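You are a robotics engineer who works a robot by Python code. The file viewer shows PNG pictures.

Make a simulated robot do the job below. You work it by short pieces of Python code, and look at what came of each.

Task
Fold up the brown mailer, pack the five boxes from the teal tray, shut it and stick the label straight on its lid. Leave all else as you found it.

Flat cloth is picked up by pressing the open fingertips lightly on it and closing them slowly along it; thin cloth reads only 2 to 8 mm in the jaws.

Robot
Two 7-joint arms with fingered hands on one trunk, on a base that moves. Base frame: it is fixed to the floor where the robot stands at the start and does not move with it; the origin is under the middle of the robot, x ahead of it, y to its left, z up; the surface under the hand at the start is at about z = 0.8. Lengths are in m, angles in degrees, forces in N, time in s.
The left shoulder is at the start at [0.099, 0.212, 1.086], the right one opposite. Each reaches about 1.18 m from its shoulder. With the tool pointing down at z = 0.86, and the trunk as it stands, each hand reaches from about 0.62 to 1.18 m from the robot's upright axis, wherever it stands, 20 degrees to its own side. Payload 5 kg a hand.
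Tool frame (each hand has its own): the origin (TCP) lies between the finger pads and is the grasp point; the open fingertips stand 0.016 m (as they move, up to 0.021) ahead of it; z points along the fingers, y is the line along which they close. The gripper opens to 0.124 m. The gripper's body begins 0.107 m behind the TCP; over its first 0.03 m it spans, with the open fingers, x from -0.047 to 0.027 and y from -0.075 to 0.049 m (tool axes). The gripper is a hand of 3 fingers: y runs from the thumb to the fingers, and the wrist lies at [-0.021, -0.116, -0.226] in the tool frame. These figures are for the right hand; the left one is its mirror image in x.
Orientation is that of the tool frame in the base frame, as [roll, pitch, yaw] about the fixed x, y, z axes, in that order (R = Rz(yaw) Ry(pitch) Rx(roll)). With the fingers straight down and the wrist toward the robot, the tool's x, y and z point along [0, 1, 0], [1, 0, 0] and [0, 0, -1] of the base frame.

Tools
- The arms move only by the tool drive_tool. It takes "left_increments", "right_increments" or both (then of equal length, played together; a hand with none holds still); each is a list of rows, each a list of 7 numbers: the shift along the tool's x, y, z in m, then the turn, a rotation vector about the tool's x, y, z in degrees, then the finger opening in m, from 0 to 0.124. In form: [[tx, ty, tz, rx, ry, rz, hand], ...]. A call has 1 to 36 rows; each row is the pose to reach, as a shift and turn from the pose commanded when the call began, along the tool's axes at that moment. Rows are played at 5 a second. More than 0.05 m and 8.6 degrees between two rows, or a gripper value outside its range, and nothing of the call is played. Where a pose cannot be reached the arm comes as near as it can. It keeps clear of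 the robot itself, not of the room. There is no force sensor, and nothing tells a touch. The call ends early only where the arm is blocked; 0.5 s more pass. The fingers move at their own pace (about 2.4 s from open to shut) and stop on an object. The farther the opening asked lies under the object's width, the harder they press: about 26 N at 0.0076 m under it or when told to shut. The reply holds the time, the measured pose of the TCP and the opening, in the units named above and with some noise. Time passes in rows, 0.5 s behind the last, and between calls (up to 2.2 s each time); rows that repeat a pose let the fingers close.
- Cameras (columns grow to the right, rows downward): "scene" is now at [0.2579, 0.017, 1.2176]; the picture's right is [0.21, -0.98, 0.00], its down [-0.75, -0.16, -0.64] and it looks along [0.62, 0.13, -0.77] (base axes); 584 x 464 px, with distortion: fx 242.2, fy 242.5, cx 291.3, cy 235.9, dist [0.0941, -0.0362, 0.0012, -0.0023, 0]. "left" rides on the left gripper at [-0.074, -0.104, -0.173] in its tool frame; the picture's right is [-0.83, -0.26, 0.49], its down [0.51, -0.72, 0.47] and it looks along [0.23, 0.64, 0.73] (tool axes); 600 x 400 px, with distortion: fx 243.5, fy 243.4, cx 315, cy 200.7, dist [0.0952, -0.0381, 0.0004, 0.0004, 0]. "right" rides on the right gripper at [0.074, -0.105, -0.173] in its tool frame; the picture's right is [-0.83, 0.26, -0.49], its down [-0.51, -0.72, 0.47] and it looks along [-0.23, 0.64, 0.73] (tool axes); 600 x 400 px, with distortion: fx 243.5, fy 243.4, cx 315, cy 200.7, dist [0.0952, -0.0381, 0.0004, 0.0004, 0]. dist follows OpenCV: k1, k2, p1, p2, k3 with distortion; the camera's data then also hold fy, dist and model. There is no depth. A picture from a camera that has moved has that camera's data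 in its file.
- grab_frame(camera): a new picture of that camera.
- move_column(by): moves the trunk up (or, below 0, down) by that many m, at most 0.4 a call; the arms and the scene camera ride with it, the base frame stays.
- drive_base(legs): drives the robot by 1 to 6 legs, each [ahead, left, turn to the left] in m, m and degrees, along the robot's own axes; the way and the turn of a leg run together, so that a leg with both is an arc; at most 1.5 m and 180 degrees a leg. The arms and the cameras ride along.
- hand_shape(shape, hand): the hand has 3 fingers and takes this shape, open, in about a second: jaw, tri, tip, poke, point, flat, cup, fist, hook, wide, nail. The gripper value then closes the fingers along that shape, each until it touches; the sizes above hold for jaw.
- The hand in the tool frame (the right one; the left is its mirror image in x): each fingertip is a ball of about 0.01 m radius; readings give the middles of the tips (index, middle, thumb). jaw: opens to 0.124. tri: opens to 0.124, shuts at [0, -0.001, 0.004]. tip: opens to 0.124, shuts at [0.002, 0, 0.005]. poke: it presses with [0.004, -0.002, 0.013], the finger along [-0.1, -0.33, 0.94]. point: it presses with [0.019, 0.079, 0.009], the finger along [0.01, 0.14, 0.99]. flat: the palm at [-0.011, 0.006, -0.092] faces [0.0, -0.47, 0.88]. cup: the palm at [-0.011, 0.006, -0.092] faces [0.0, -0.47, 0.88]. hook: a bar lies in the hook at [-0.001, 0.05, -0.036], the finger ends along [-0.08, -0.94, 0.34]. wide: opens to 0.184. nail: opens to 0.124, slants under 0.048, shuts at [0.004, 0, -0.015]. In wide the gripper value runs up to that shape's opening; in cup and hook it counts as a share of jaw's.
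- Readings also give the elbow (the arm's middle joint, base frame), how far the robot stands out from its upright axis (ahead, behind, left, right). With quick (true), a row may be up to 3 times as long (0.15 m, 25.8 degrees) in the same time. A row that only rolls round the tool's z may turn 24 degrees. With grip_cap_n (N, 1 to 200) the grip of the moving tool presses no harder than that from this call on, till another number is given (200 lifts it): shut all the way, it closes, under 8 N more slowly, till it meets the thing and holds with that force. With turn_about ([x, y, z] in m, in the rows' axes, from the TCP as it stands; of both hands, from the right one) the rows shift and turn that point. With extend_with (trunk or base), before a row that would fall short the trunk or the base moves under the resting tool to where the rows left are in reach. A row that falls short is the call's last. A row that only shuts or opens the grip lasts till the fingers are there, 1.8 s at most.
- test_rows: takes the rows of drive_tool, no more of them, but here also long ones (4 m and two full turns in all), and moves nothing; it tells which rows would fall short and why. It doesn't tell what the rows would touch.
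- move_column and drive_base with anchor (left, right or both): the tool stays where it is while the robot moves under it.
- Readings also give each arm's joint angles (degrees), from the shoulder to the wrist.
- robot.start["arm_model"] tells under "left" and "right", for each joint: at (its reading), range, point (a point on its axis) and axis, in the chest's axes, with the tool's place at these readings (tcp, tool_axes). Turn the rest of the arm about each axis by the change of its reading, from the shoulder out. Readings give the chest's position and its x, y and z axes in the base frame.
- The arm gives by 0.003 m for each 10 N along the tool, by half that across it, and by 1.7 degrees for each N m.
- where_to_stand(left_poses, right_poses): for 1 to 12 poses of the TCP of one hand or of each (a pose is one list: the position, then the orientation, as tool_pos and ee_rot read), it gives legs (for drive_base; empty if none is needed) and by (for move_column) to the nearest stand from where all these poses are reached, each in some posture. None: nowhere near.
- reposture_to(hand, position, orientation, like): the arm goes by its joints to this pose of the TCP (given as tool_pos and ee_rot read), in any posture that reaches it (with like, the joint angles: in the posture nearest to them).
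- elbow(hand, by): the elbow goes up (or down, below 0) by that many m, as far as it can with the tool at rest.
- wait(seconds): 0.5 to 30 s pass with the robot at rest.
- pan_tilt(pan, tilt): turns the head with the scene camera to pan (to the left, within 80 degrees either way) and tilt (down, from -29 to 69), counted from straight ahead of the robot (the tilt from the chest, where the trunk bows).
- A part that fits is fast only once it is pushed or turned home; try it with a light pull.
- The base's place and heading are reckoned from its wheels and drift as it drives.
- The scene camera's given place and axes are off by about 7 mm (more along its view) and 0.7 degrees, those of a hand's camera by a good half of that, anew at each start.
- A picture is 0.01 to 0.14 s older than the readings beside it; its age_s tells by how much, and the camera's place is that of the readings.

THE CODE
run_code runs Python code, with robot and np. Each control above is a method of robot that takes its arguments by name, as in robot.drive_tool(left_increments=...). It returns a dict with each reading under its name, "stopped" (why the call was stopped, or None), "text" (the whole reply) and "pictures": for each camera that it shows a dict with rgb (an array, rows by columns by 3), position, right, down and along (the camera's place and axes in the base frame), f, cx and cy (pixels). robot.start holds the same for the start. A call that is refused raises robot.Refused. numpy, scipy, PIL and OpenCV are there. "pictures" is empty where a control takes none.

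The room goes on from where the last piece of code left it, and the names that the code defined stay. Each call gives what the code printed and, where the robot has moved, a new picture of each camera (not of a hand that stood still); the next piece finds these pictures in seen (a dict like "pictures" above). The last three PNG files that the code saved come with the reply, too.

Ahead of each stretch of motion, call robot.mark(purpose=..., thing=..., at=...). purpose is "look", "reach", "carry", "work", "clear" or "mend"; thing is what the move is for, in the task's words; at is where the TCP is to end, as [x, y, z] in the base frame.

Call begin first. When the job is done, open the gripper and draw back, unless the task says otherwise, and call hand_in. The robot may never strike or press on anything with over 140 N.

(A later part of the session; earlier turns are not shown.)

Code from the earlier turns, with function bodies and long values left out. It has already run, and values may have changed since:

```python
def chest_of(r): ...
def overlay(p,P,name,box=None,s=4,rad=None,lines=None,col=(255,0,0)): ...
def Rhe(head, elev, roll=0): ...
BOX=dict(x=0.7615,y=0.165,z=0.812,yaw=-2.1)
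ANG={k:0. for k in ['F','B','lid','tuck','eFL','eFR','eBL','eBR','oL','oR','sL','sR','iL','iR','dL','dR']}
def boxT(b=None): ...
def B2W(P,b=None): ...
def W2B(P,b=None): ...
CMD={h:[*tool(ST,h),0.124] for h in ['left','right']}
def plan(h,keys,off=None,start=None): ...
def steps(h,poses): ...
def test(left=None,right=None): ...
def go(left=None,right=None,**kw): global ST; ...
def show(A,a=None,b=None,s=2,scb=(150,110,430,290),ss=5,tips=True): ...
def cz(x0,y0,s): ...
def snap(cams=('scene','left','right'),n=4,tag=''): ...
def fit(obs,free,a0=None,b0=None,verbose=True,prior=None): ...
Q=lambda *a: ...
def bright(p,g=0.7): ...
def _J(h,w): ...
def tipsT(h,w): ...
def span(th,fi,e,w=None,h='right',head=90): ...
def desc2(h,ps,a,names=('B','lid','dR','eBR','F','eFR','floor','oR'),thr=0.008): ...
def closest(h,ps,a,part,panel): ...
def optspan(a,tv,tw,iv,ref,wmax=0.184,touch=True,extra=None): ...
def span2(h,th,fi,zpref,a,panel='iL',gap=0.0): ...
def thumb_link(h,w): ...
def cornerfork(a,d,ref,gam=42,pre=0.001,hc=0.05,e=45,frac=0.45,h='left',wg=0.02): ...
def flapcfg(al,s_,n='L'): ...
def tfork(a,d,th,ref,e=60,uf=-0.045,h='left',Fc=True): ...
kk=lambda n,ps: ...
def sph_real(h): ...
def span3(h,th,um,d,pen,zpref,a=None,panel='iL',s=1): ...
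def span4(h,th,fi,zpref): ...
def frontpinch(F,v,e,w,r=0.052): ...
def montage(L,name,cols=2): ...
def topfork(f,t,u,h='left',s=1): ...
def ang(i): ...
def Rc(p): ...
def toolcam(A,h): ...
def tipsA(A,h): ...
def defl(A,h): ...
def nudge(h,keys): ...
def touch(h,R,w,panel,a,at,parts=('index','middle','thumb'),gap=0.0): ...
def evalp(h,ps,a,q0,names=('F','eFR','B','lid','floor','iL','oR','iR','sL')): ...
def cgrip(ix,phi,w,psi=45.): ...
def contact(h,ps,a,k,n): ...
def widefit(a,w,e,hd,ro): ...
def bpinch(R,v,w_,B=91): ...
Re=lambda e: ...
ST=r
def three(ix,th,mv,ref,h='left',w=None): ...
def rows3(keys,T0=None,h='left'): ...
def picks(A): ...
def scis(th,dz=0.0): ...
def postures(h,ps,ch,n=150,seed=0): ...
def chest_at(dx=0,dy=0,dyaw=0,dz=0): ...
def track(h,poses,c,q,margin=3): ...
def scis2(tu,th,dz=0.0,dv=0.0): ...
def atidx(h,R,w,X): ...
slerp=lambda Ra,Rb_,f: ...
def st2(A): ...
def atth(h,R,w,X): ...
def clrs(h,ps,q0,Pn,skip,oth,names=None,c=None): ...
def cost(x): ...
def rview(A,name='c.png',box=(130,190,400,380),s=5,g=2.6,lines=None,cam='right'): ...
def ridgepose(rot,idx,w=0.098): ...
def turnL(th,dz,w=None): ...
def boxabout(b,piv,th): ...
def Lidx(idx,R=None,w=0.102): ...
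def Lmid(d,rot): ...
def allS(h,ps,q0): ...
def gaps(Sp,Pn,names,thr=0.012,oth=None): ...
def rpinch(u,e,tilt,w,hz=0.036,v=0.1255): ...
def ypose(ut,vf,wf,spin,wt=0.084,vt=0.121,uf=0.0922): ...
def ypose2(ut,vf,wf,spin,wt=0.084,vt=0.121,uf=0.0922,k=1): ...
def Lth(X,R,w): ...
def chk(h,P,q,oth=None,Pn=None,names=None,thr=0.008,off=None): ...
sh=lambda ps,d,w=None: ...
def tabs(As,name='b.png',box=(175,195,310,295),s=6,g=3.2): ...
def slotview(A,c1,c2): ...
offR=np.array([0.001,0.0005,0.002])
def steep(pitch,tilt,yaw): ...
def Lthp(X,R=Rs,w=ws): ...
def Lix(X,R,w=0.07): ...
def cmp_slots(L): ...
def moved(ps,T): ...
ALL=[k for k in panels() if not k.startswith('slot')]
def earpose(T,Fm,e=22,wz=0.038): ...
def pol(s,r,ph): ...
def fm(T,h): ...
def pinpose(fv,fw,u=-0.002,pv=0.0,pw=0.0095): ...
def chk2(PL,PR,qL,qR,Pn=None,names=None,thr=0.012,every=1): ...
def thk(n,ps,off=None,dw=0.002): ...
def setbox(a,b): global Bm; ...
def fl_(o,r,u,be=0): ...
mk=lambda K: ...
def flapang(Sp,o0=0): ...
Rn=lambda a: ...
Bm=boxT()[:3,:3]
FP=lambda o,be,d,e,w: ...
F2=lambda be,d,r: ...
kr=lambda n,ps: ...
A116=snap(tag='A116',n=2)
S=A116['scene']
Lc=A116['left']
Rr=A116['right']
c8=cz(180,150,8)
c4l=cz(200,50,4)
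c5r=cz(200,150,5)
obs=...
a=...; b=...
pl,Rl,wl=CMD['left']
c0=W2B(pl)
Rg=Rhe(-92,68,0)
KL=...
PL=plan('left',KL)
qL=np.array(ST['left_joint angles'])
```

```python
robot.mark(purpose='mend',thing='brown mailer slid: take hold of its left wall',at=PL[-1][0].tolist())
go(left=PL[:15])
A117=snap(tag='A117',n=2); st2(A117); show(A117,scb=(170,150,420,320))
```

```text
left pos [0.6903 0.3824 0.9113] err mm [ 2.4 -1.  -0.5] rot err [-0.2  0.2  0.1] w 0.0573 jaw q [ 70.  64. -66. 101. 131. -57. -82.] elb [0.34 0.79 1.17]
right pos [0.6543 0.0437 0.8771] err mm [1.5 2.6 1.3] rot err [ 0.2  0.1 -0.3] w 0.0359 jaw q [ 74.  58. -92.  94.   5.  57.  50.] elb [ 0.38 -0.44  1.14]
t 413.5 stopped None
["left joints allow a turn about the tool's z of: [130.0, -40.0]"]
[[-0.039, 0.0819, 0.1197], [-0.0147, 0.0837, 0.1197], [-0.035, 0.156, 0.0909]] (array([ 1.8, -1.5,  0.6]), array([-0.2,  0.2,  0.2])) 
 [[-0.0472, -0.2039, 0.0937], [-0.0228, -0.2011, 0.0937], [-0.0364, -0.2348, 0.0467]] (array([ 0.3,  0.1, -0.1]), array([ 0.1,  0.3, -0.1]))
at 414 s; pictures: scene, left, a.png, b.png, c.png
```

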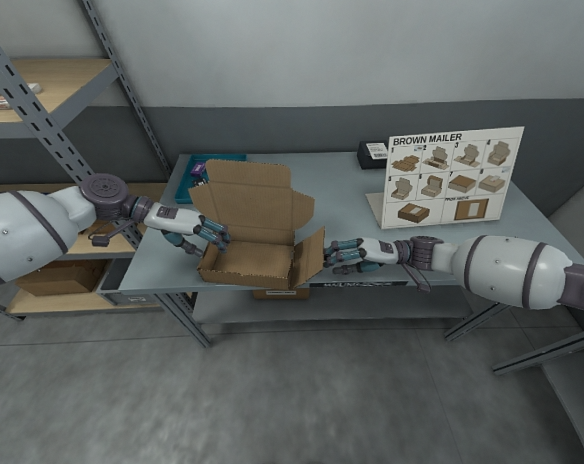

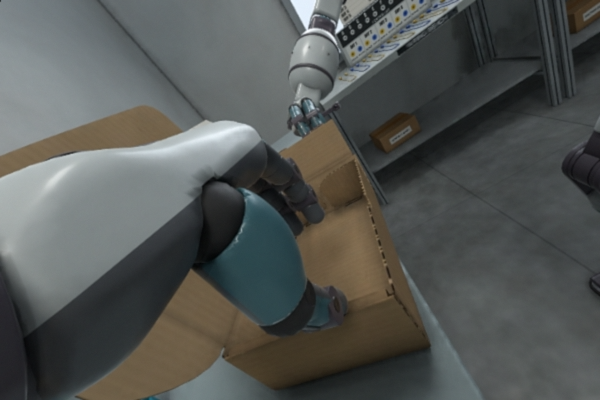

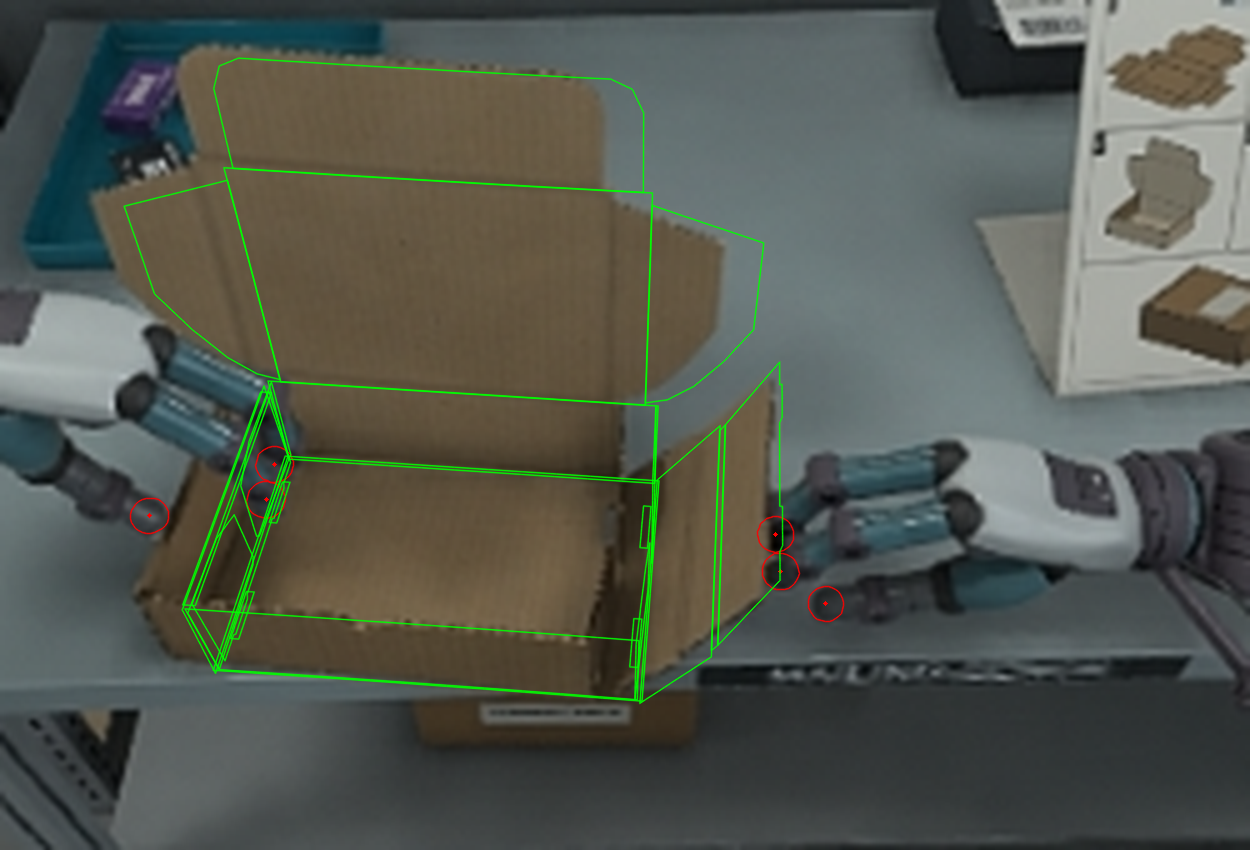

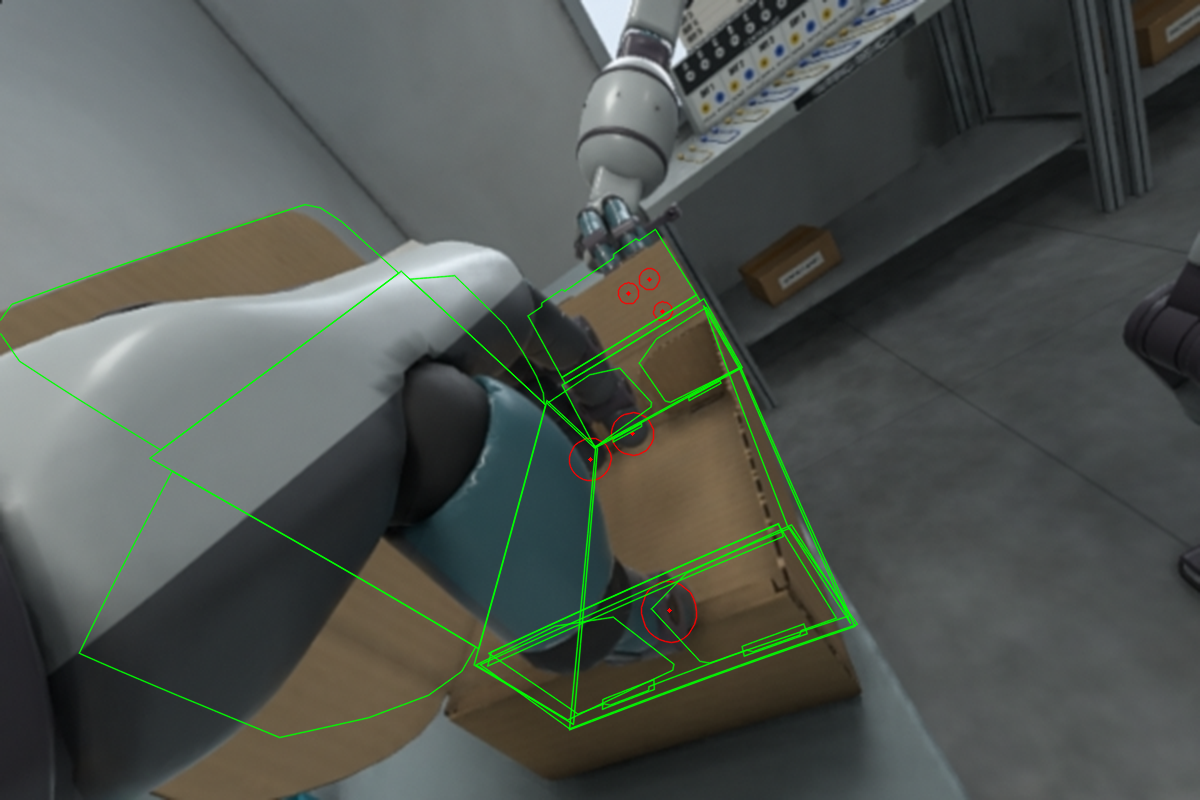

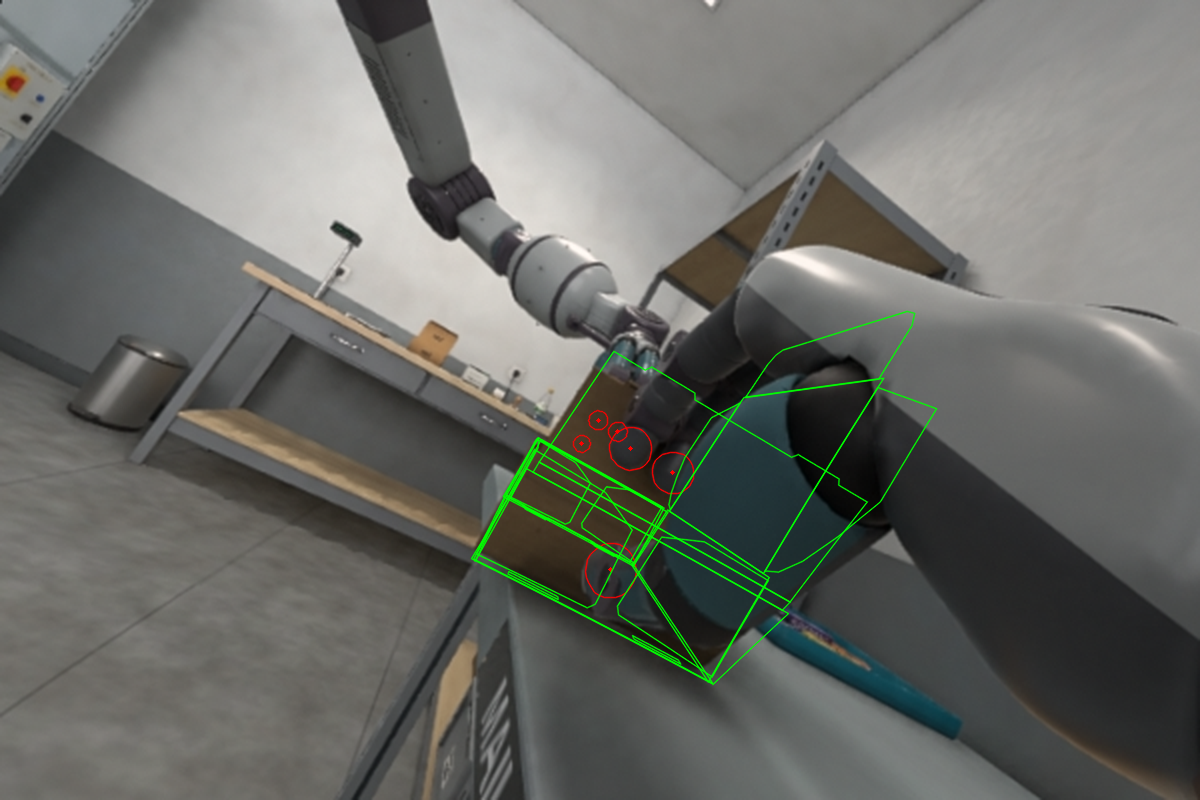

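```python
A118=snap(tag='A118',n=2)
overlay(bright(A118['scene'],0.8),None,'a.png',(180,150,380,310),8); overlay(bright(A118['left'],0.6),None,'b.png',(200,50,520,400),4); overlay(bright(A118['right'],0.5),None,'c.png',(200,150,450,400),5)
```

```text
at 414 s; pictures: a.png, b.png, c.png
```

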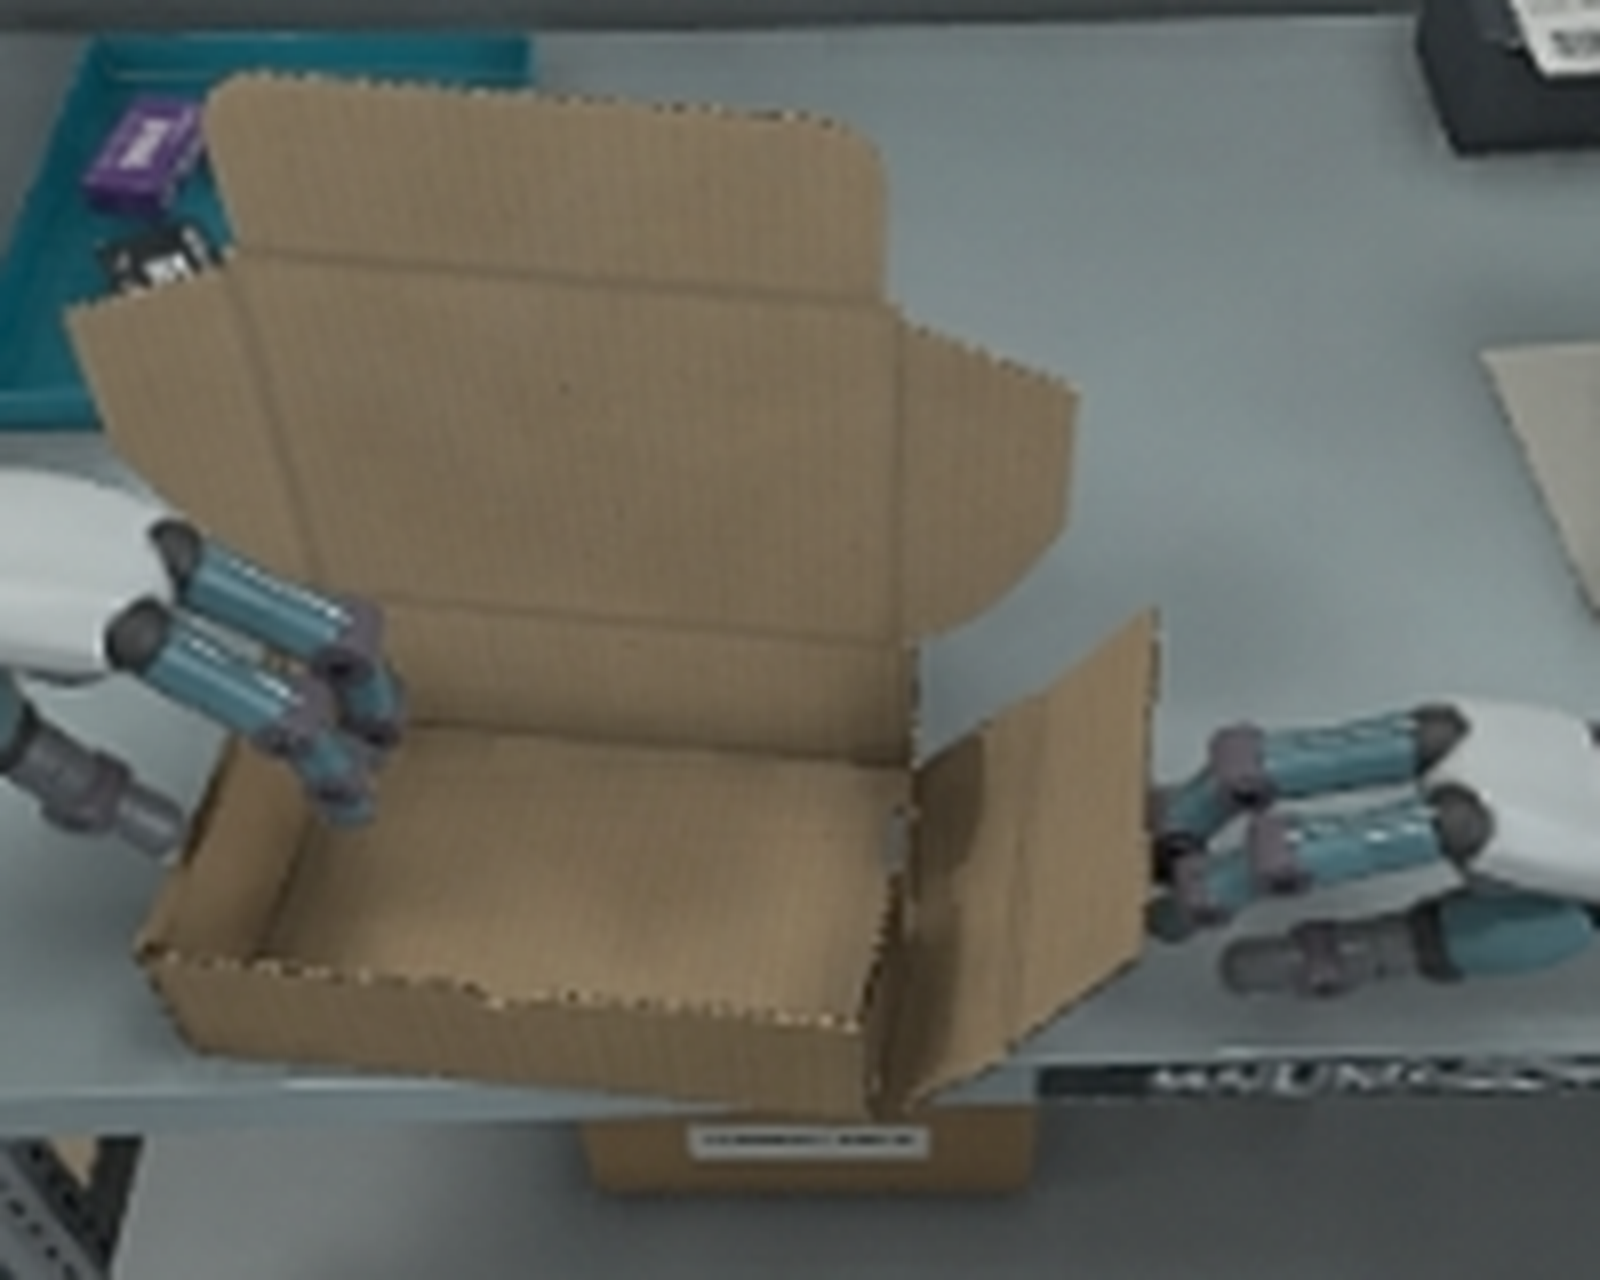

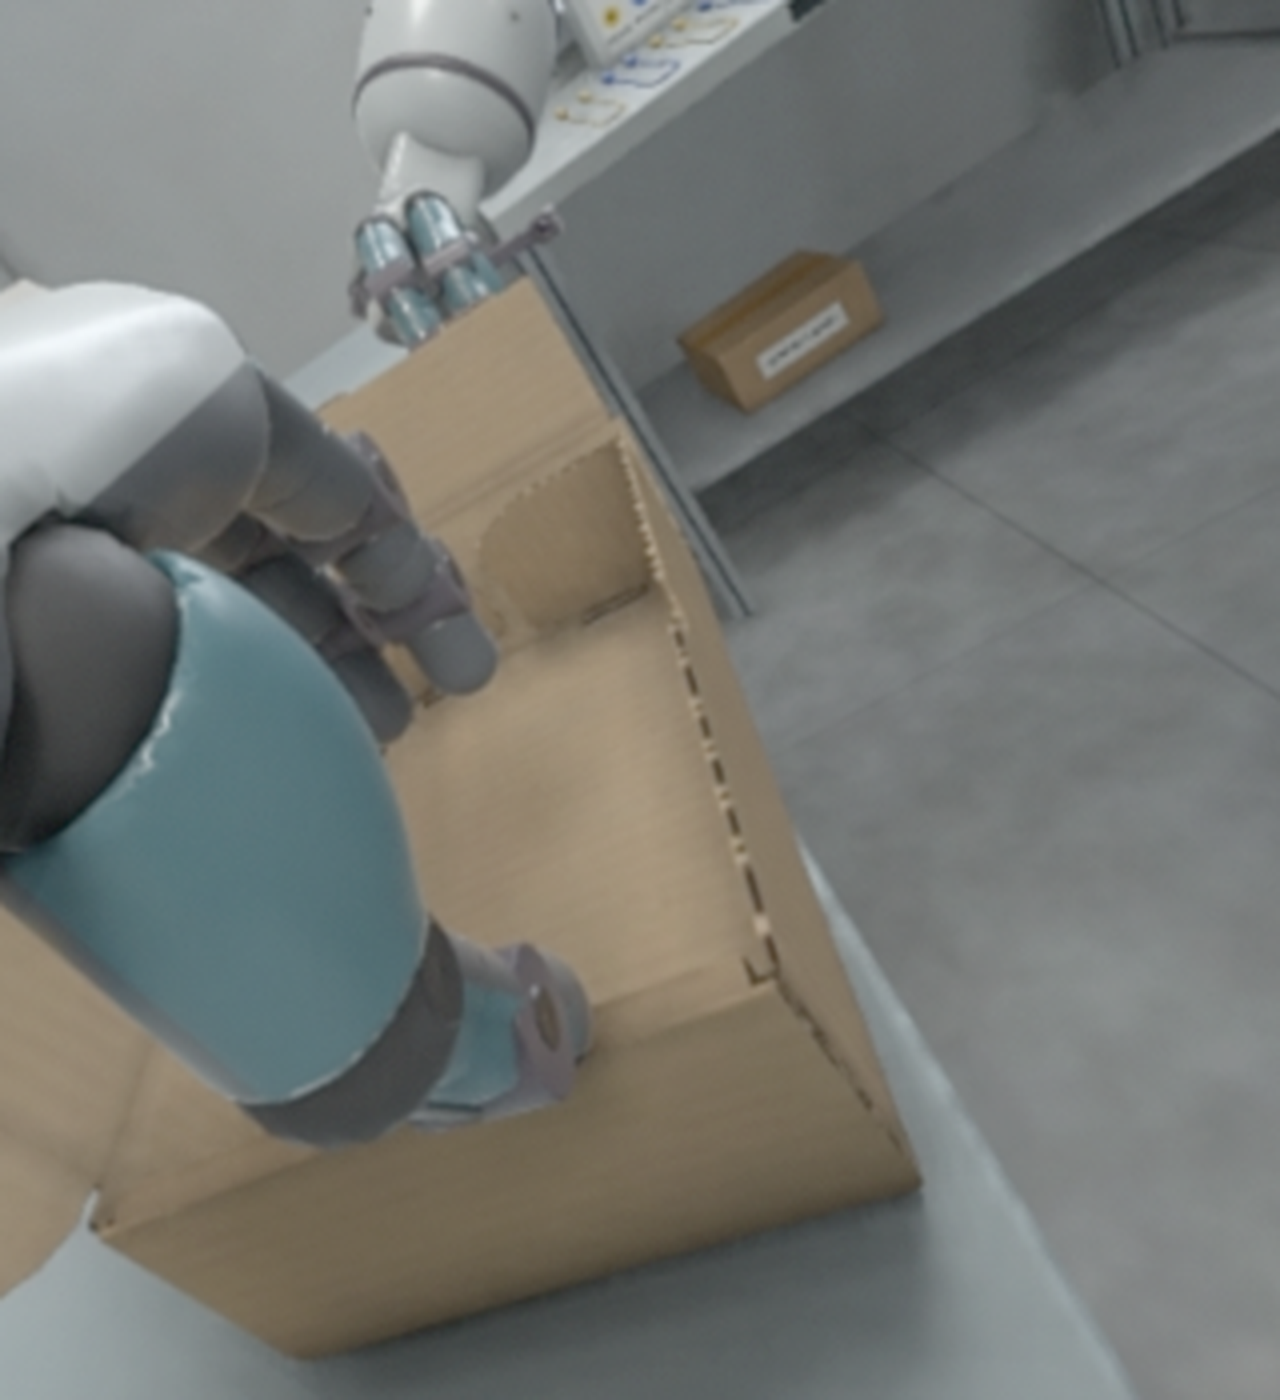

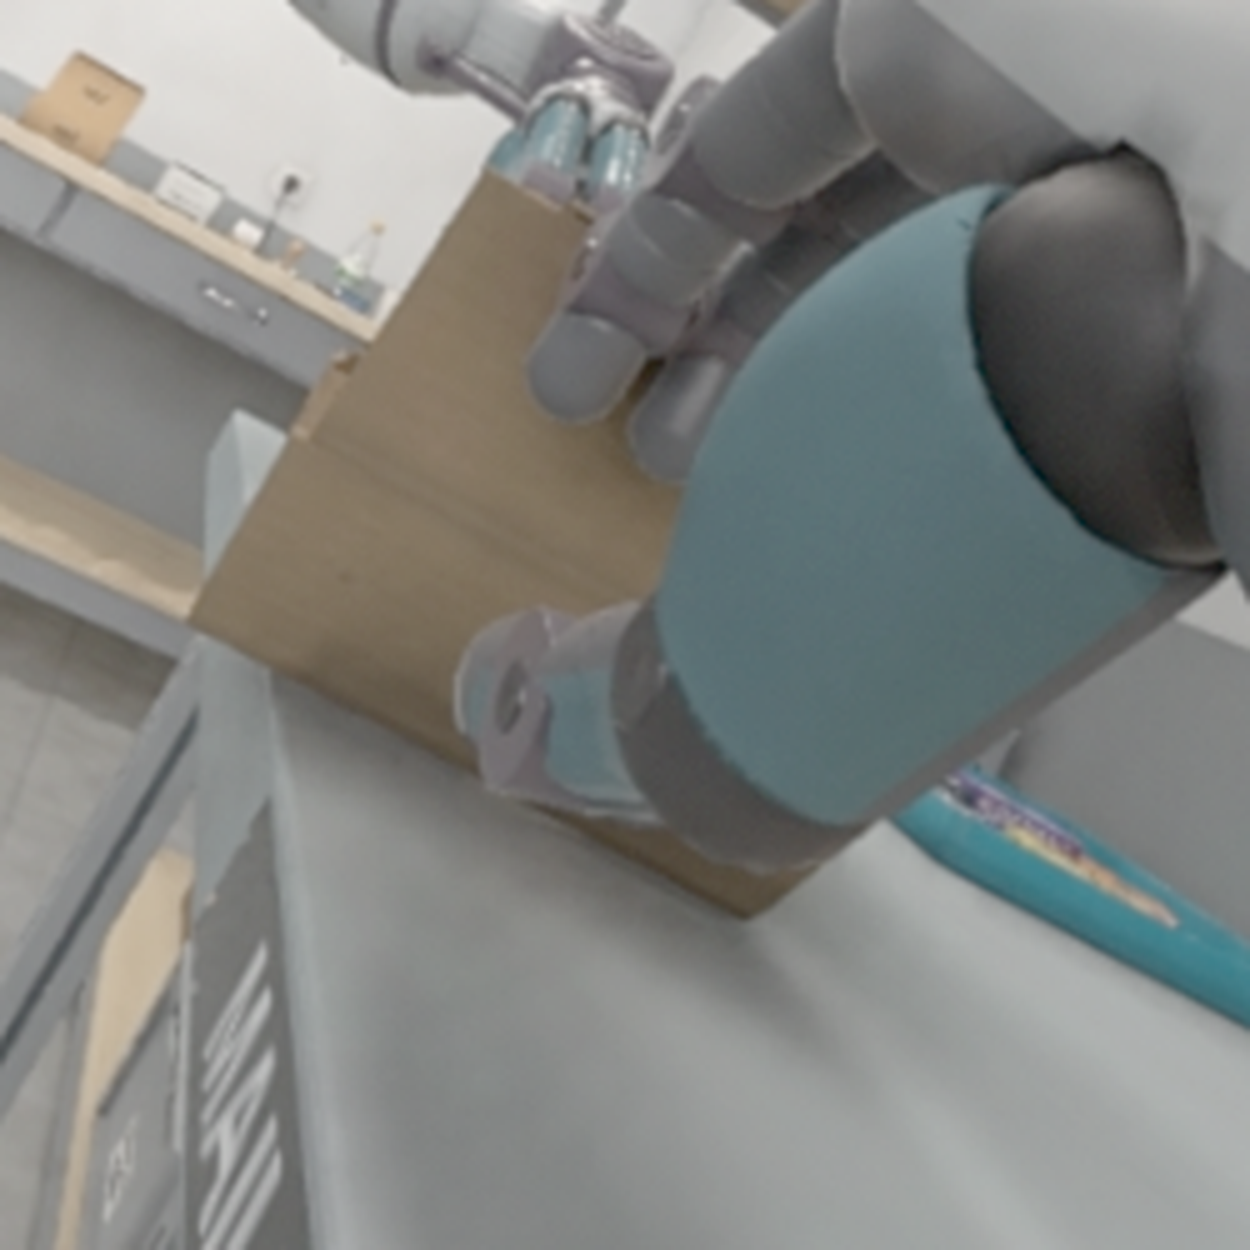

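```python
S=A118['scene']; Lc=A118['left']; Rr=A118['right']
obs=[(S,'lid',(0.315,0.113),c8(238,252)),(S,'lid',(0.315,-0.113),c8(884,304)),(S,'dL',(0.286,0.181),c8(64,315)),(S,'dR',(0.286,-0.181),c8(1080,392)),(S,'F',(-0.1548,-0.1262),c8(862,1026)),(S,'F',(-0.0818,0.1262),c8(205,1052)),(S,'F',(-0.0818,-0.1262),c8(868,1115)),(S,'iR',(0.0757,-0.2793),c8(1157,600)),(S,'iR',(-0.0757,-0.2793),c8(1143,958)),(S,'B',(0.1548,-0.1262),c8(912,648)),
(Lc,'oL',(-0.083,0.129,-0.0028),c4l(922,1190)),(Lc,'oL',(0.083,0.129,-0.0028),c4l(300,1360)),(Lc,'F',(-0.1548,-0.1262),c4l(620,440)),(Lc,'iR',(-0.0757,-0.2793),c4l(529,277)),(Lc,'oL',(0.083,0.202,-0.0028),c4l(97,1236)),(Lc,'oL',(-0.083,0.202,-0.0028),c4l(778,985)),
(Rr,'oR',(-0.083,-0.129,-0.0028),c5r(190,622)),(Rr,'oR',(0.083,-0.129,-0.0028),c5r(750,918)),(Rr,'iR',(-0.0757,-0.2793),c5r(487,171)),(Rr,'oR',(-0.083,-0.202,-0.0028),c5r(292,440))]
a,b=fit(obs,['x','y','yaw','B','F','oR','sR','oL'],a0={'oR':48,'sR':3,'iR':2},b0={'x':0.71,'y':0.28,'z':0.8027,'yaw':-6})
setbox(a,b); st2(A118)
a2,b2=fit(obs,['x','y','yaw','B','F','oR','sR','oL','z','roll','pitch'])
```

```text
{'x': (np.float64(0.7176), np.float64(0.4)), 'y': (np.float64(0.2818), np.float64(0.7)), 'yaw': (np.float64(-7.4391), np.float64(0.1)), 'B': (np.float64(85.3), np.float64(0.7)), 'F': (np.float64(87.3), np.float64(1.3)), 'oR': (np.float64(50.4), np.float64(1.1)), 'sR': (np.float64(5.8), np.float64(2.6)), 'oL': (np.float64(91.4), np.float64(0.7))}
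res [0.5 1.1 1.  0.7 0.6 1.1 0.3 0.6 0.7 1.3 2.1 1.9 1.9 0.5 2.  0.7 1.1 2.4 0.1 0.1]
[[-0.0455, 0.0572, 0.1197], [-0.0213, 0.06, 0.1197], [-0.0442, 0.1315, 0.0909]] (array([ 1.8, -1.5,  0.6]), array([-0.2,  0.2,  0.2])) 
 [[-0.0434, -0.2286, 0.0937], [-0.0192, -0.2249, 0.0937], [-0.0315, -0.2591, 0.0467]] (array([ 0.3,  0.1, -0.1]), array([ 0.1,  0.3, -0.1]))
{'x': (np.float64(0.7174), np.float64(0.6)), 'y': (np.float64(0.2822), np.float64(0.8)), 'yaw': (np.float64(-7.353), np.float64(0.2)), 'B': (np.float64(85.5), np.float64(0.6)), 'F': (np.float64(87.1), np.float64(1.4)), 'oR': (np.float64(49.1), np.float64(1.6)), 'sR': (np.float64(7.5), np.float64(2.9)), 'oL': (np.float64(90.9), np.float64(0.7)), 'z': (np.float64(0.8044), np.float64(0.6)), 'roll': (np.float64(0.0912), np.float64(0.3)), 'pitch': (np.float64(-0.2288), np.float64(0.3))}
res [0.3 0.9 0.8 0.5 0.5 1.1 0.4 0.6 0.5 1.2 1.9 1.9 2.6 0.3 0.4 0.2 0.1 1.6 0.3 0.1]
at 414 s; pictures: none, as the robot has not moved
```

```python
Rg=Q(-90,68,0); pl,Rl,wl=CMD['left']; c0=W2B(pl); print(c0)
oL2=np.array([0.0015,-0.001,0.0005])
G=lambda u,v,w:B2W((u,v,w))-Rg@np.array([0,0,0.004])-oL2
PL=plan('left',[(3,G(-0.040,0.1225,0.097),slerp(Rl,Rg,0.8),0.056),(4,G(-0.040,0.1255,0.054),Rg,0.046),(5,G(-0.040,0.1255,0.050),Rg,0.0)])
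qL=np.array(ST['left_joint angles'])
q=chk('left',PL,qL,names=ALL,thr=0.012,off=oL2)
robot.mark(purpose='mend',thing='brown mailer slid: take hold of its left wall',at=PL[-1][0].tolist())
go(left=PL,grip_cap_n=26)
A119=snap(tag='A119',n=2); st2(A119); show(A119,scb=(170,150,420,320))
```

```text
[-0.0426  0.0969  0.1091]
[ 70.  64. -66.  98. 132. -60. -84.] 0.0 [[-0.047, 0.07, 0.119], [-0.022, 0.072, 0.118], [-0.043, 0.144, 0.09]] {}
[ 70.  64. -66.  97. 132. -63. -86.] 0.0 [[-0.047, 0.081, 0.115], [-0.023, 0.082, 0.115], [-0.041, 0.154, 0.087]] {}
[ 70.  63. -66.  96. 132. -64. -87.] 0.0 [[-0.048, 0.087, 0.11], [-0.023, 0.087, 0.11], [-0.041, 0.158, 0.083]] {}
[ 69.  63. -66.  95. 132. -64. -88.] 0.0 [[-0.048, 0.089, 0.101], [-0.024, 0.089, 0.101], [-0.04, 0.158, 0.074]] {}
[ 69.  62. -67.  93. 132. -64. -90.] 0.0 [[-0.048, 0.091, 0.087], [-0.024, 0.091, 0.087], [-0.04, 0.158, 0.06]] {}
[ 68.  62. -67.  92. 132. -65. -91.] 0.0 [[-0.048, 0.093, 0.073], [-0.024, 0.093, 0.073], [-0.04, 0.158, 0.048]] {}
[ 68.  61. -67.  92. 132. -65. -92.] 0.0 [[-0.049, 0.095, 0.066], [-0.024, 0.095, 0.065], [-0.04, 0.156, 0.042]] {}
[ 67.  61. -67.  92. 132. -64. -92.] 0.0 [[-0.048, 0.097, 0.063], [-0.024, 0.097, 0.063], [-0.04, 0.154, 0.041]] {}
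[ 67.  61. -67.  92. 132. -64. -92.] 0.0 [[-0.048, 0.101, 0.061], [-0.024, 0.101, 0.06], [-0.04, 0.151, 0.041]] {'in-sL': 9, 'in-iL': 9, 'mi-sL': 11, 'mi-iL': 9, 'th-oL': 11}
[ 67.  61. -67.  91. 132. -64. -92.] 0.0 [[-0.048, 0.105, 0.058], [-0.024, 0.105, 0.058], [-0.04, 0.146, 0.042]] {'in-eFL': 10, 'in-oL': 11, 'in-sL': 6, 'in-iL': 4, 'mi-eFL': 10, 'mi-oL': 11, 'mi-sL': 8, 'mi-iL': 4, 'th-eFL': 8, 'th-oL': 6}
[ 67.  61. -67.  91. 132. -64. -92.] 0.0 [[-0.048, 0.11, 0.055], [-0.024, 0.11, 0.055], [-0.04, 0.141, 0.044]] {'in-eFL': 5, 'in-oL': 6, 'in-sL': 2, 'in-iL': -1, 'mi-eFL': 5, 'mi-oL': 6, 'mi-sL': 4, 'mi-iL': -1, 'th-eFL': 3, 'th-oL': 1, 'th-iL': 8}
[ 67.  61. -67.  91. 132. -64. -92.] 0.0 [[-0.048, 0.116, 0.053], [-0.024, 0.116, 0.053], [-0.04, 0.135, 0.046]] {'in-eFL': -1, 'in-oL': 0, 'in-sL': -2, 'in-iL': -7, 'mi-eFL': -1, 'mi-oL': 0, 'mi-sL': 0, 'mi-iL': -7, 'th-eFL': -3, 'th-oL': -4, 'th-iL': 3}
left pos [0.6949 0.4147 0.8566] err mm [2.  0.8 0.7] rot err [0.1 0.1 0. ] w 0.0131 jaw q [ 67.  61. -67.  92. 132. -65. -92.] elb [0.35 0.78 1.15]
right pos [0.6544 0.0436 0.877 ] err mm [1.6 2.5 1.2] rot err [ 0.2  0.1 -0.3] w 0.0359 jaw q [ 74.  58. -92.  94.   5.  57.  50.] elb [ 0.38 -0.44  1.14]
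t 417.3 stopped None
["left joints allow a turn about the tool's z of: [110.0, -50.0]"]
[[-0.0484, 0.1135, 0.0538], [-0.0249, 0.1132, 0.0541], [-0.0413, 0.1379, 0.0476]] (array([ 1.1, -0.4, -0.2]), array([0. , 0.1, 0. ])) 
 [[-0.0434, -0.2287, 0.0936], [-0.0191, -0.2251, 0.0937], [-0.0315, -0.2592, 0.0467]] (array([ 0.3, -0. , -0.2]), array([ 0.1,  0.3, -0.1]))
at 417 s; pictures: scene, left, a.png, b.png, c.png
```

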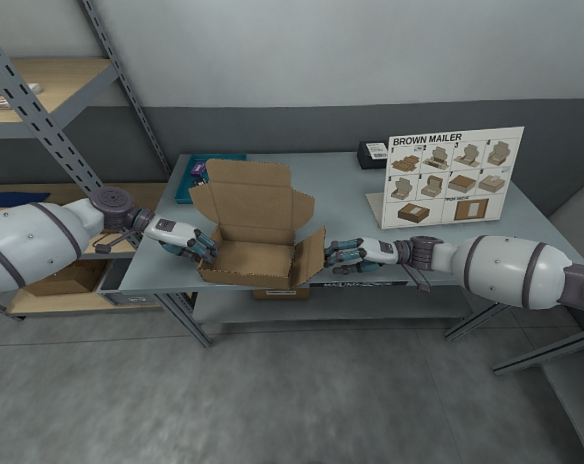

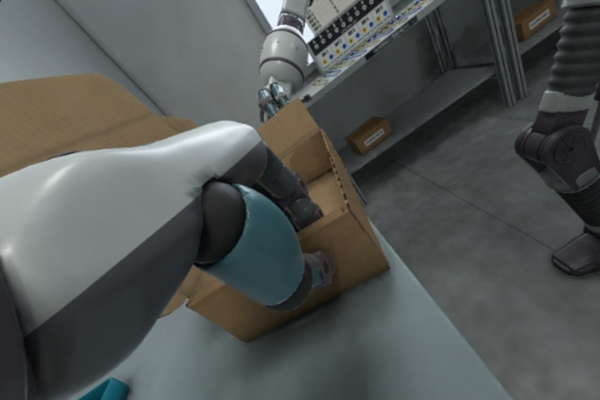

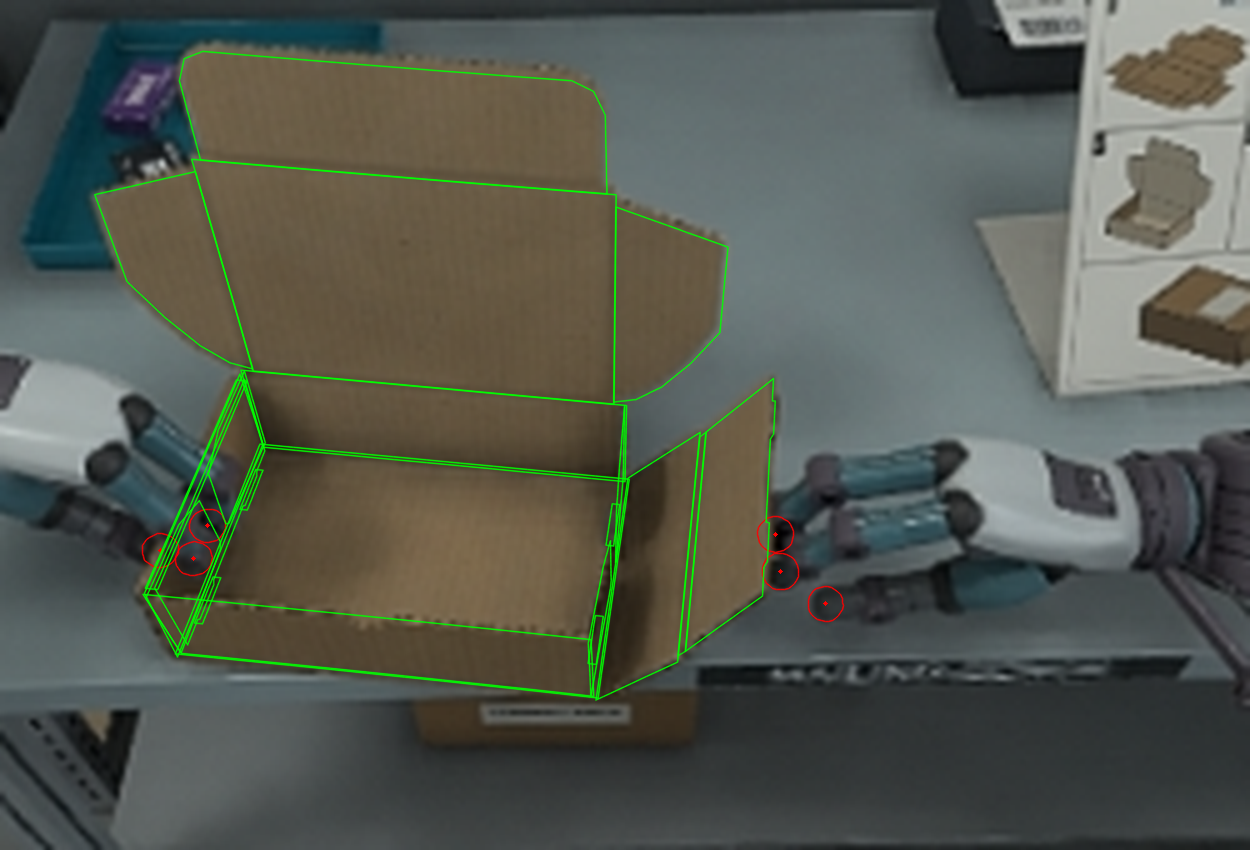

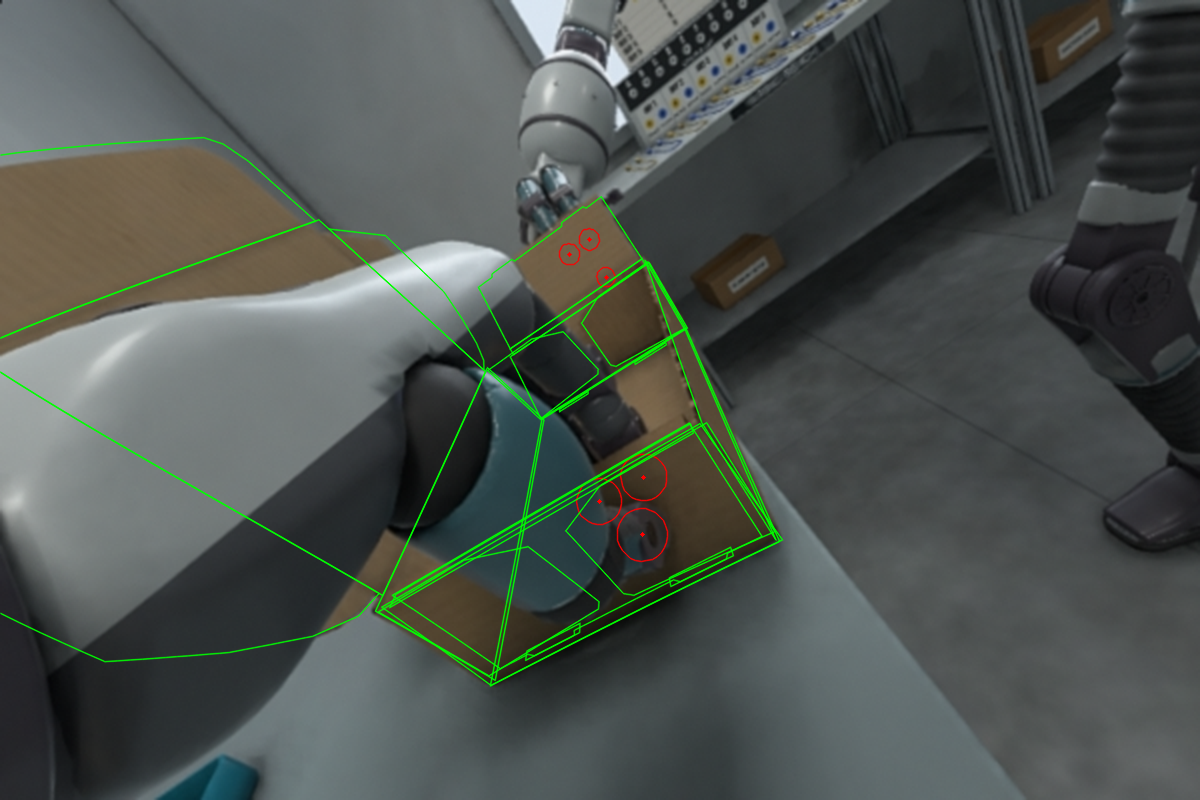

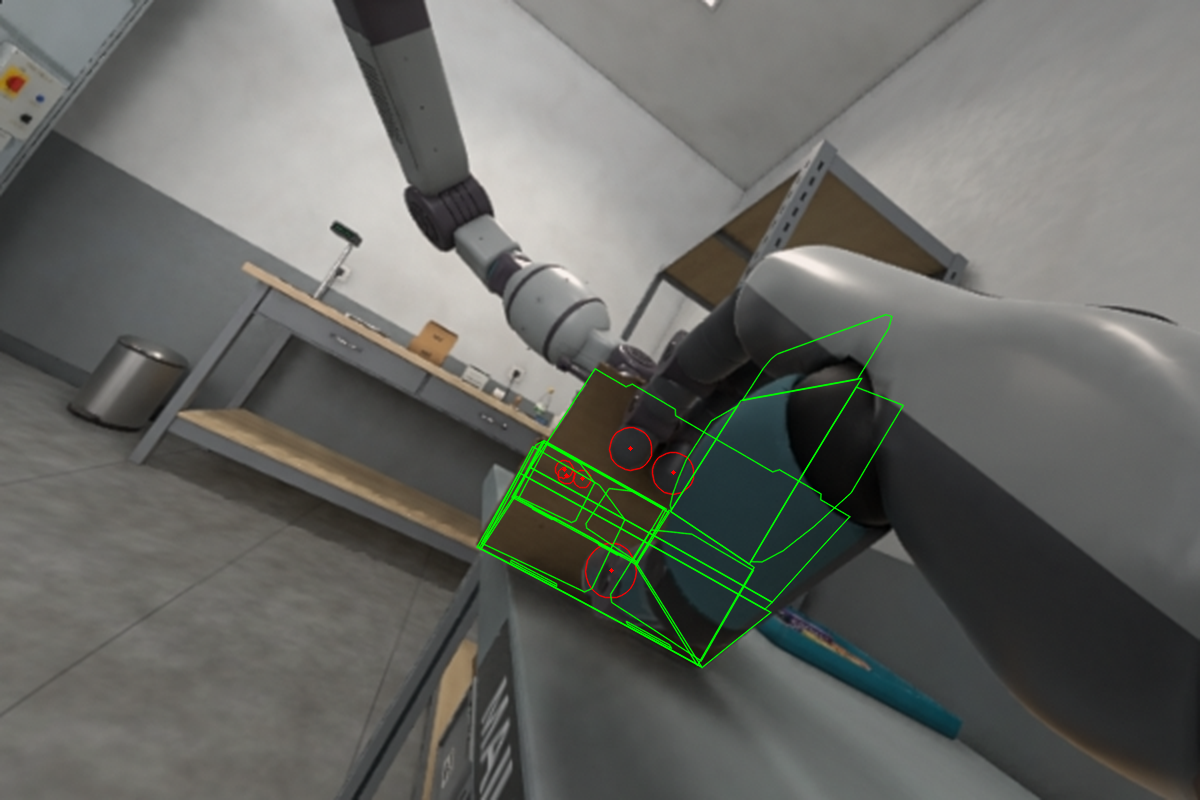

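```python
b0=dict(BOX); b1={'x':0.715,'y':0.192,'z':0.8027,'yaw':-1.0}
T0b=boxT(b0); Lb=moved(CMD['left'],np.linalg.inv(T0b)); Rb0=moved(CMD['right'],np.linalg.inv(T0b))
UF=-0.043
Rb1=moved(FP(90,14,0.020,34,0.038),np.linalg.inv(T0b)); Rb1[0]=Rb1[0]-Bm.T@offR
N=16; PL=[];PR=[]
for i in range(1,N+1):
    s=i/N; s=0.5*s+0.5*(3*s*s-2*s**3)
    bb={k:b0[k]+s*(b1[k]-b0[k]) for k in b1}; T=boxT(bb)
    PL.append(moved(Lb,T)); PR.append(moved([Rb0[0]+s*(Rb1[0]-Rb0[0]),slerp(Rb0[1],Rb1[1],s),Rb0[2]+(0.04-Rb0[2])*min(1,s*4) ],T))
print(steps('left',PL),steps('right',PR)); print([np.round(p[0],3).tolist() for p in PR[::3]])
robot.mark(purpose='work',thing='raise the right side wall of the brown mailer',at=PL[-1][0].tolist())
go(PL,PR)
BOX.update(b1); Bm=boxT()[:3,:3]; ANG.update(oR=90,sR=7,iR=7,eFR=90,eBR=90,oL=90)
A120=snap(tag='A120',n=2); st2(A120); show(A120,scb=(170,150,420,320))
```

```text
(np.float64(0.007400124326452844), np.float64(0.5014809329788396)) (np.float64(0.0015019169656585163), np.float64(0.13745448182359596))
[[0.654, 0.041, 0.876], [0.658, 0.04, 0.877], [0.662, 0.039, 0.878], [0.665, 0.038, 0.879], [0.667, 0.038, 0.88], [0.668, 0.037, 0.88]]
left pos [0.6771 0.3199 0.857 ] err mm [ 1.5 -0.6  1.1] rot err [ 0.2  0.1 -0. ] w 0.0108 jaw q [ 66.  60. -69. 102. 125. -50. -79.] elb [0.36 0.77 1.13]
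right pos [0.6686 0.0384 0.8825] err mm [0.2 1.2 2.2] rot err [ 0.5  0.2 -0.1] w 0.0385 jaw q [ 75.  58. -93.  93.   6.  56.  50.] elb [ 0.39 -0.44  1.15]
t 420.9 stopped None
["left joints allow a turn about the tool's z of: [130.0, -40.0]", "right joints allow a turn about the tool's z of: [220.0, -360.0]"]
[[-0.0479, 0.1149, 0.0552], [-0.0244, 0.1143, 0.0558], [-0.0409, 0.1388, 0.048]] (array([0.9, 0. , 1.3]), array([ 0.1,  0. , -0. ])) 
 [[-0.0523, -0.1354, 0.1002], [-0.0281, -0.1343, 0.1016], [-0.0445, -0.1693, 0.051]] (array([-0.3,  0. ,  1.3]), array([ 0.4,  0.2, -0.1]))
at 421 s; pictures: scene, right, left, a.png, b.png, c.png
```

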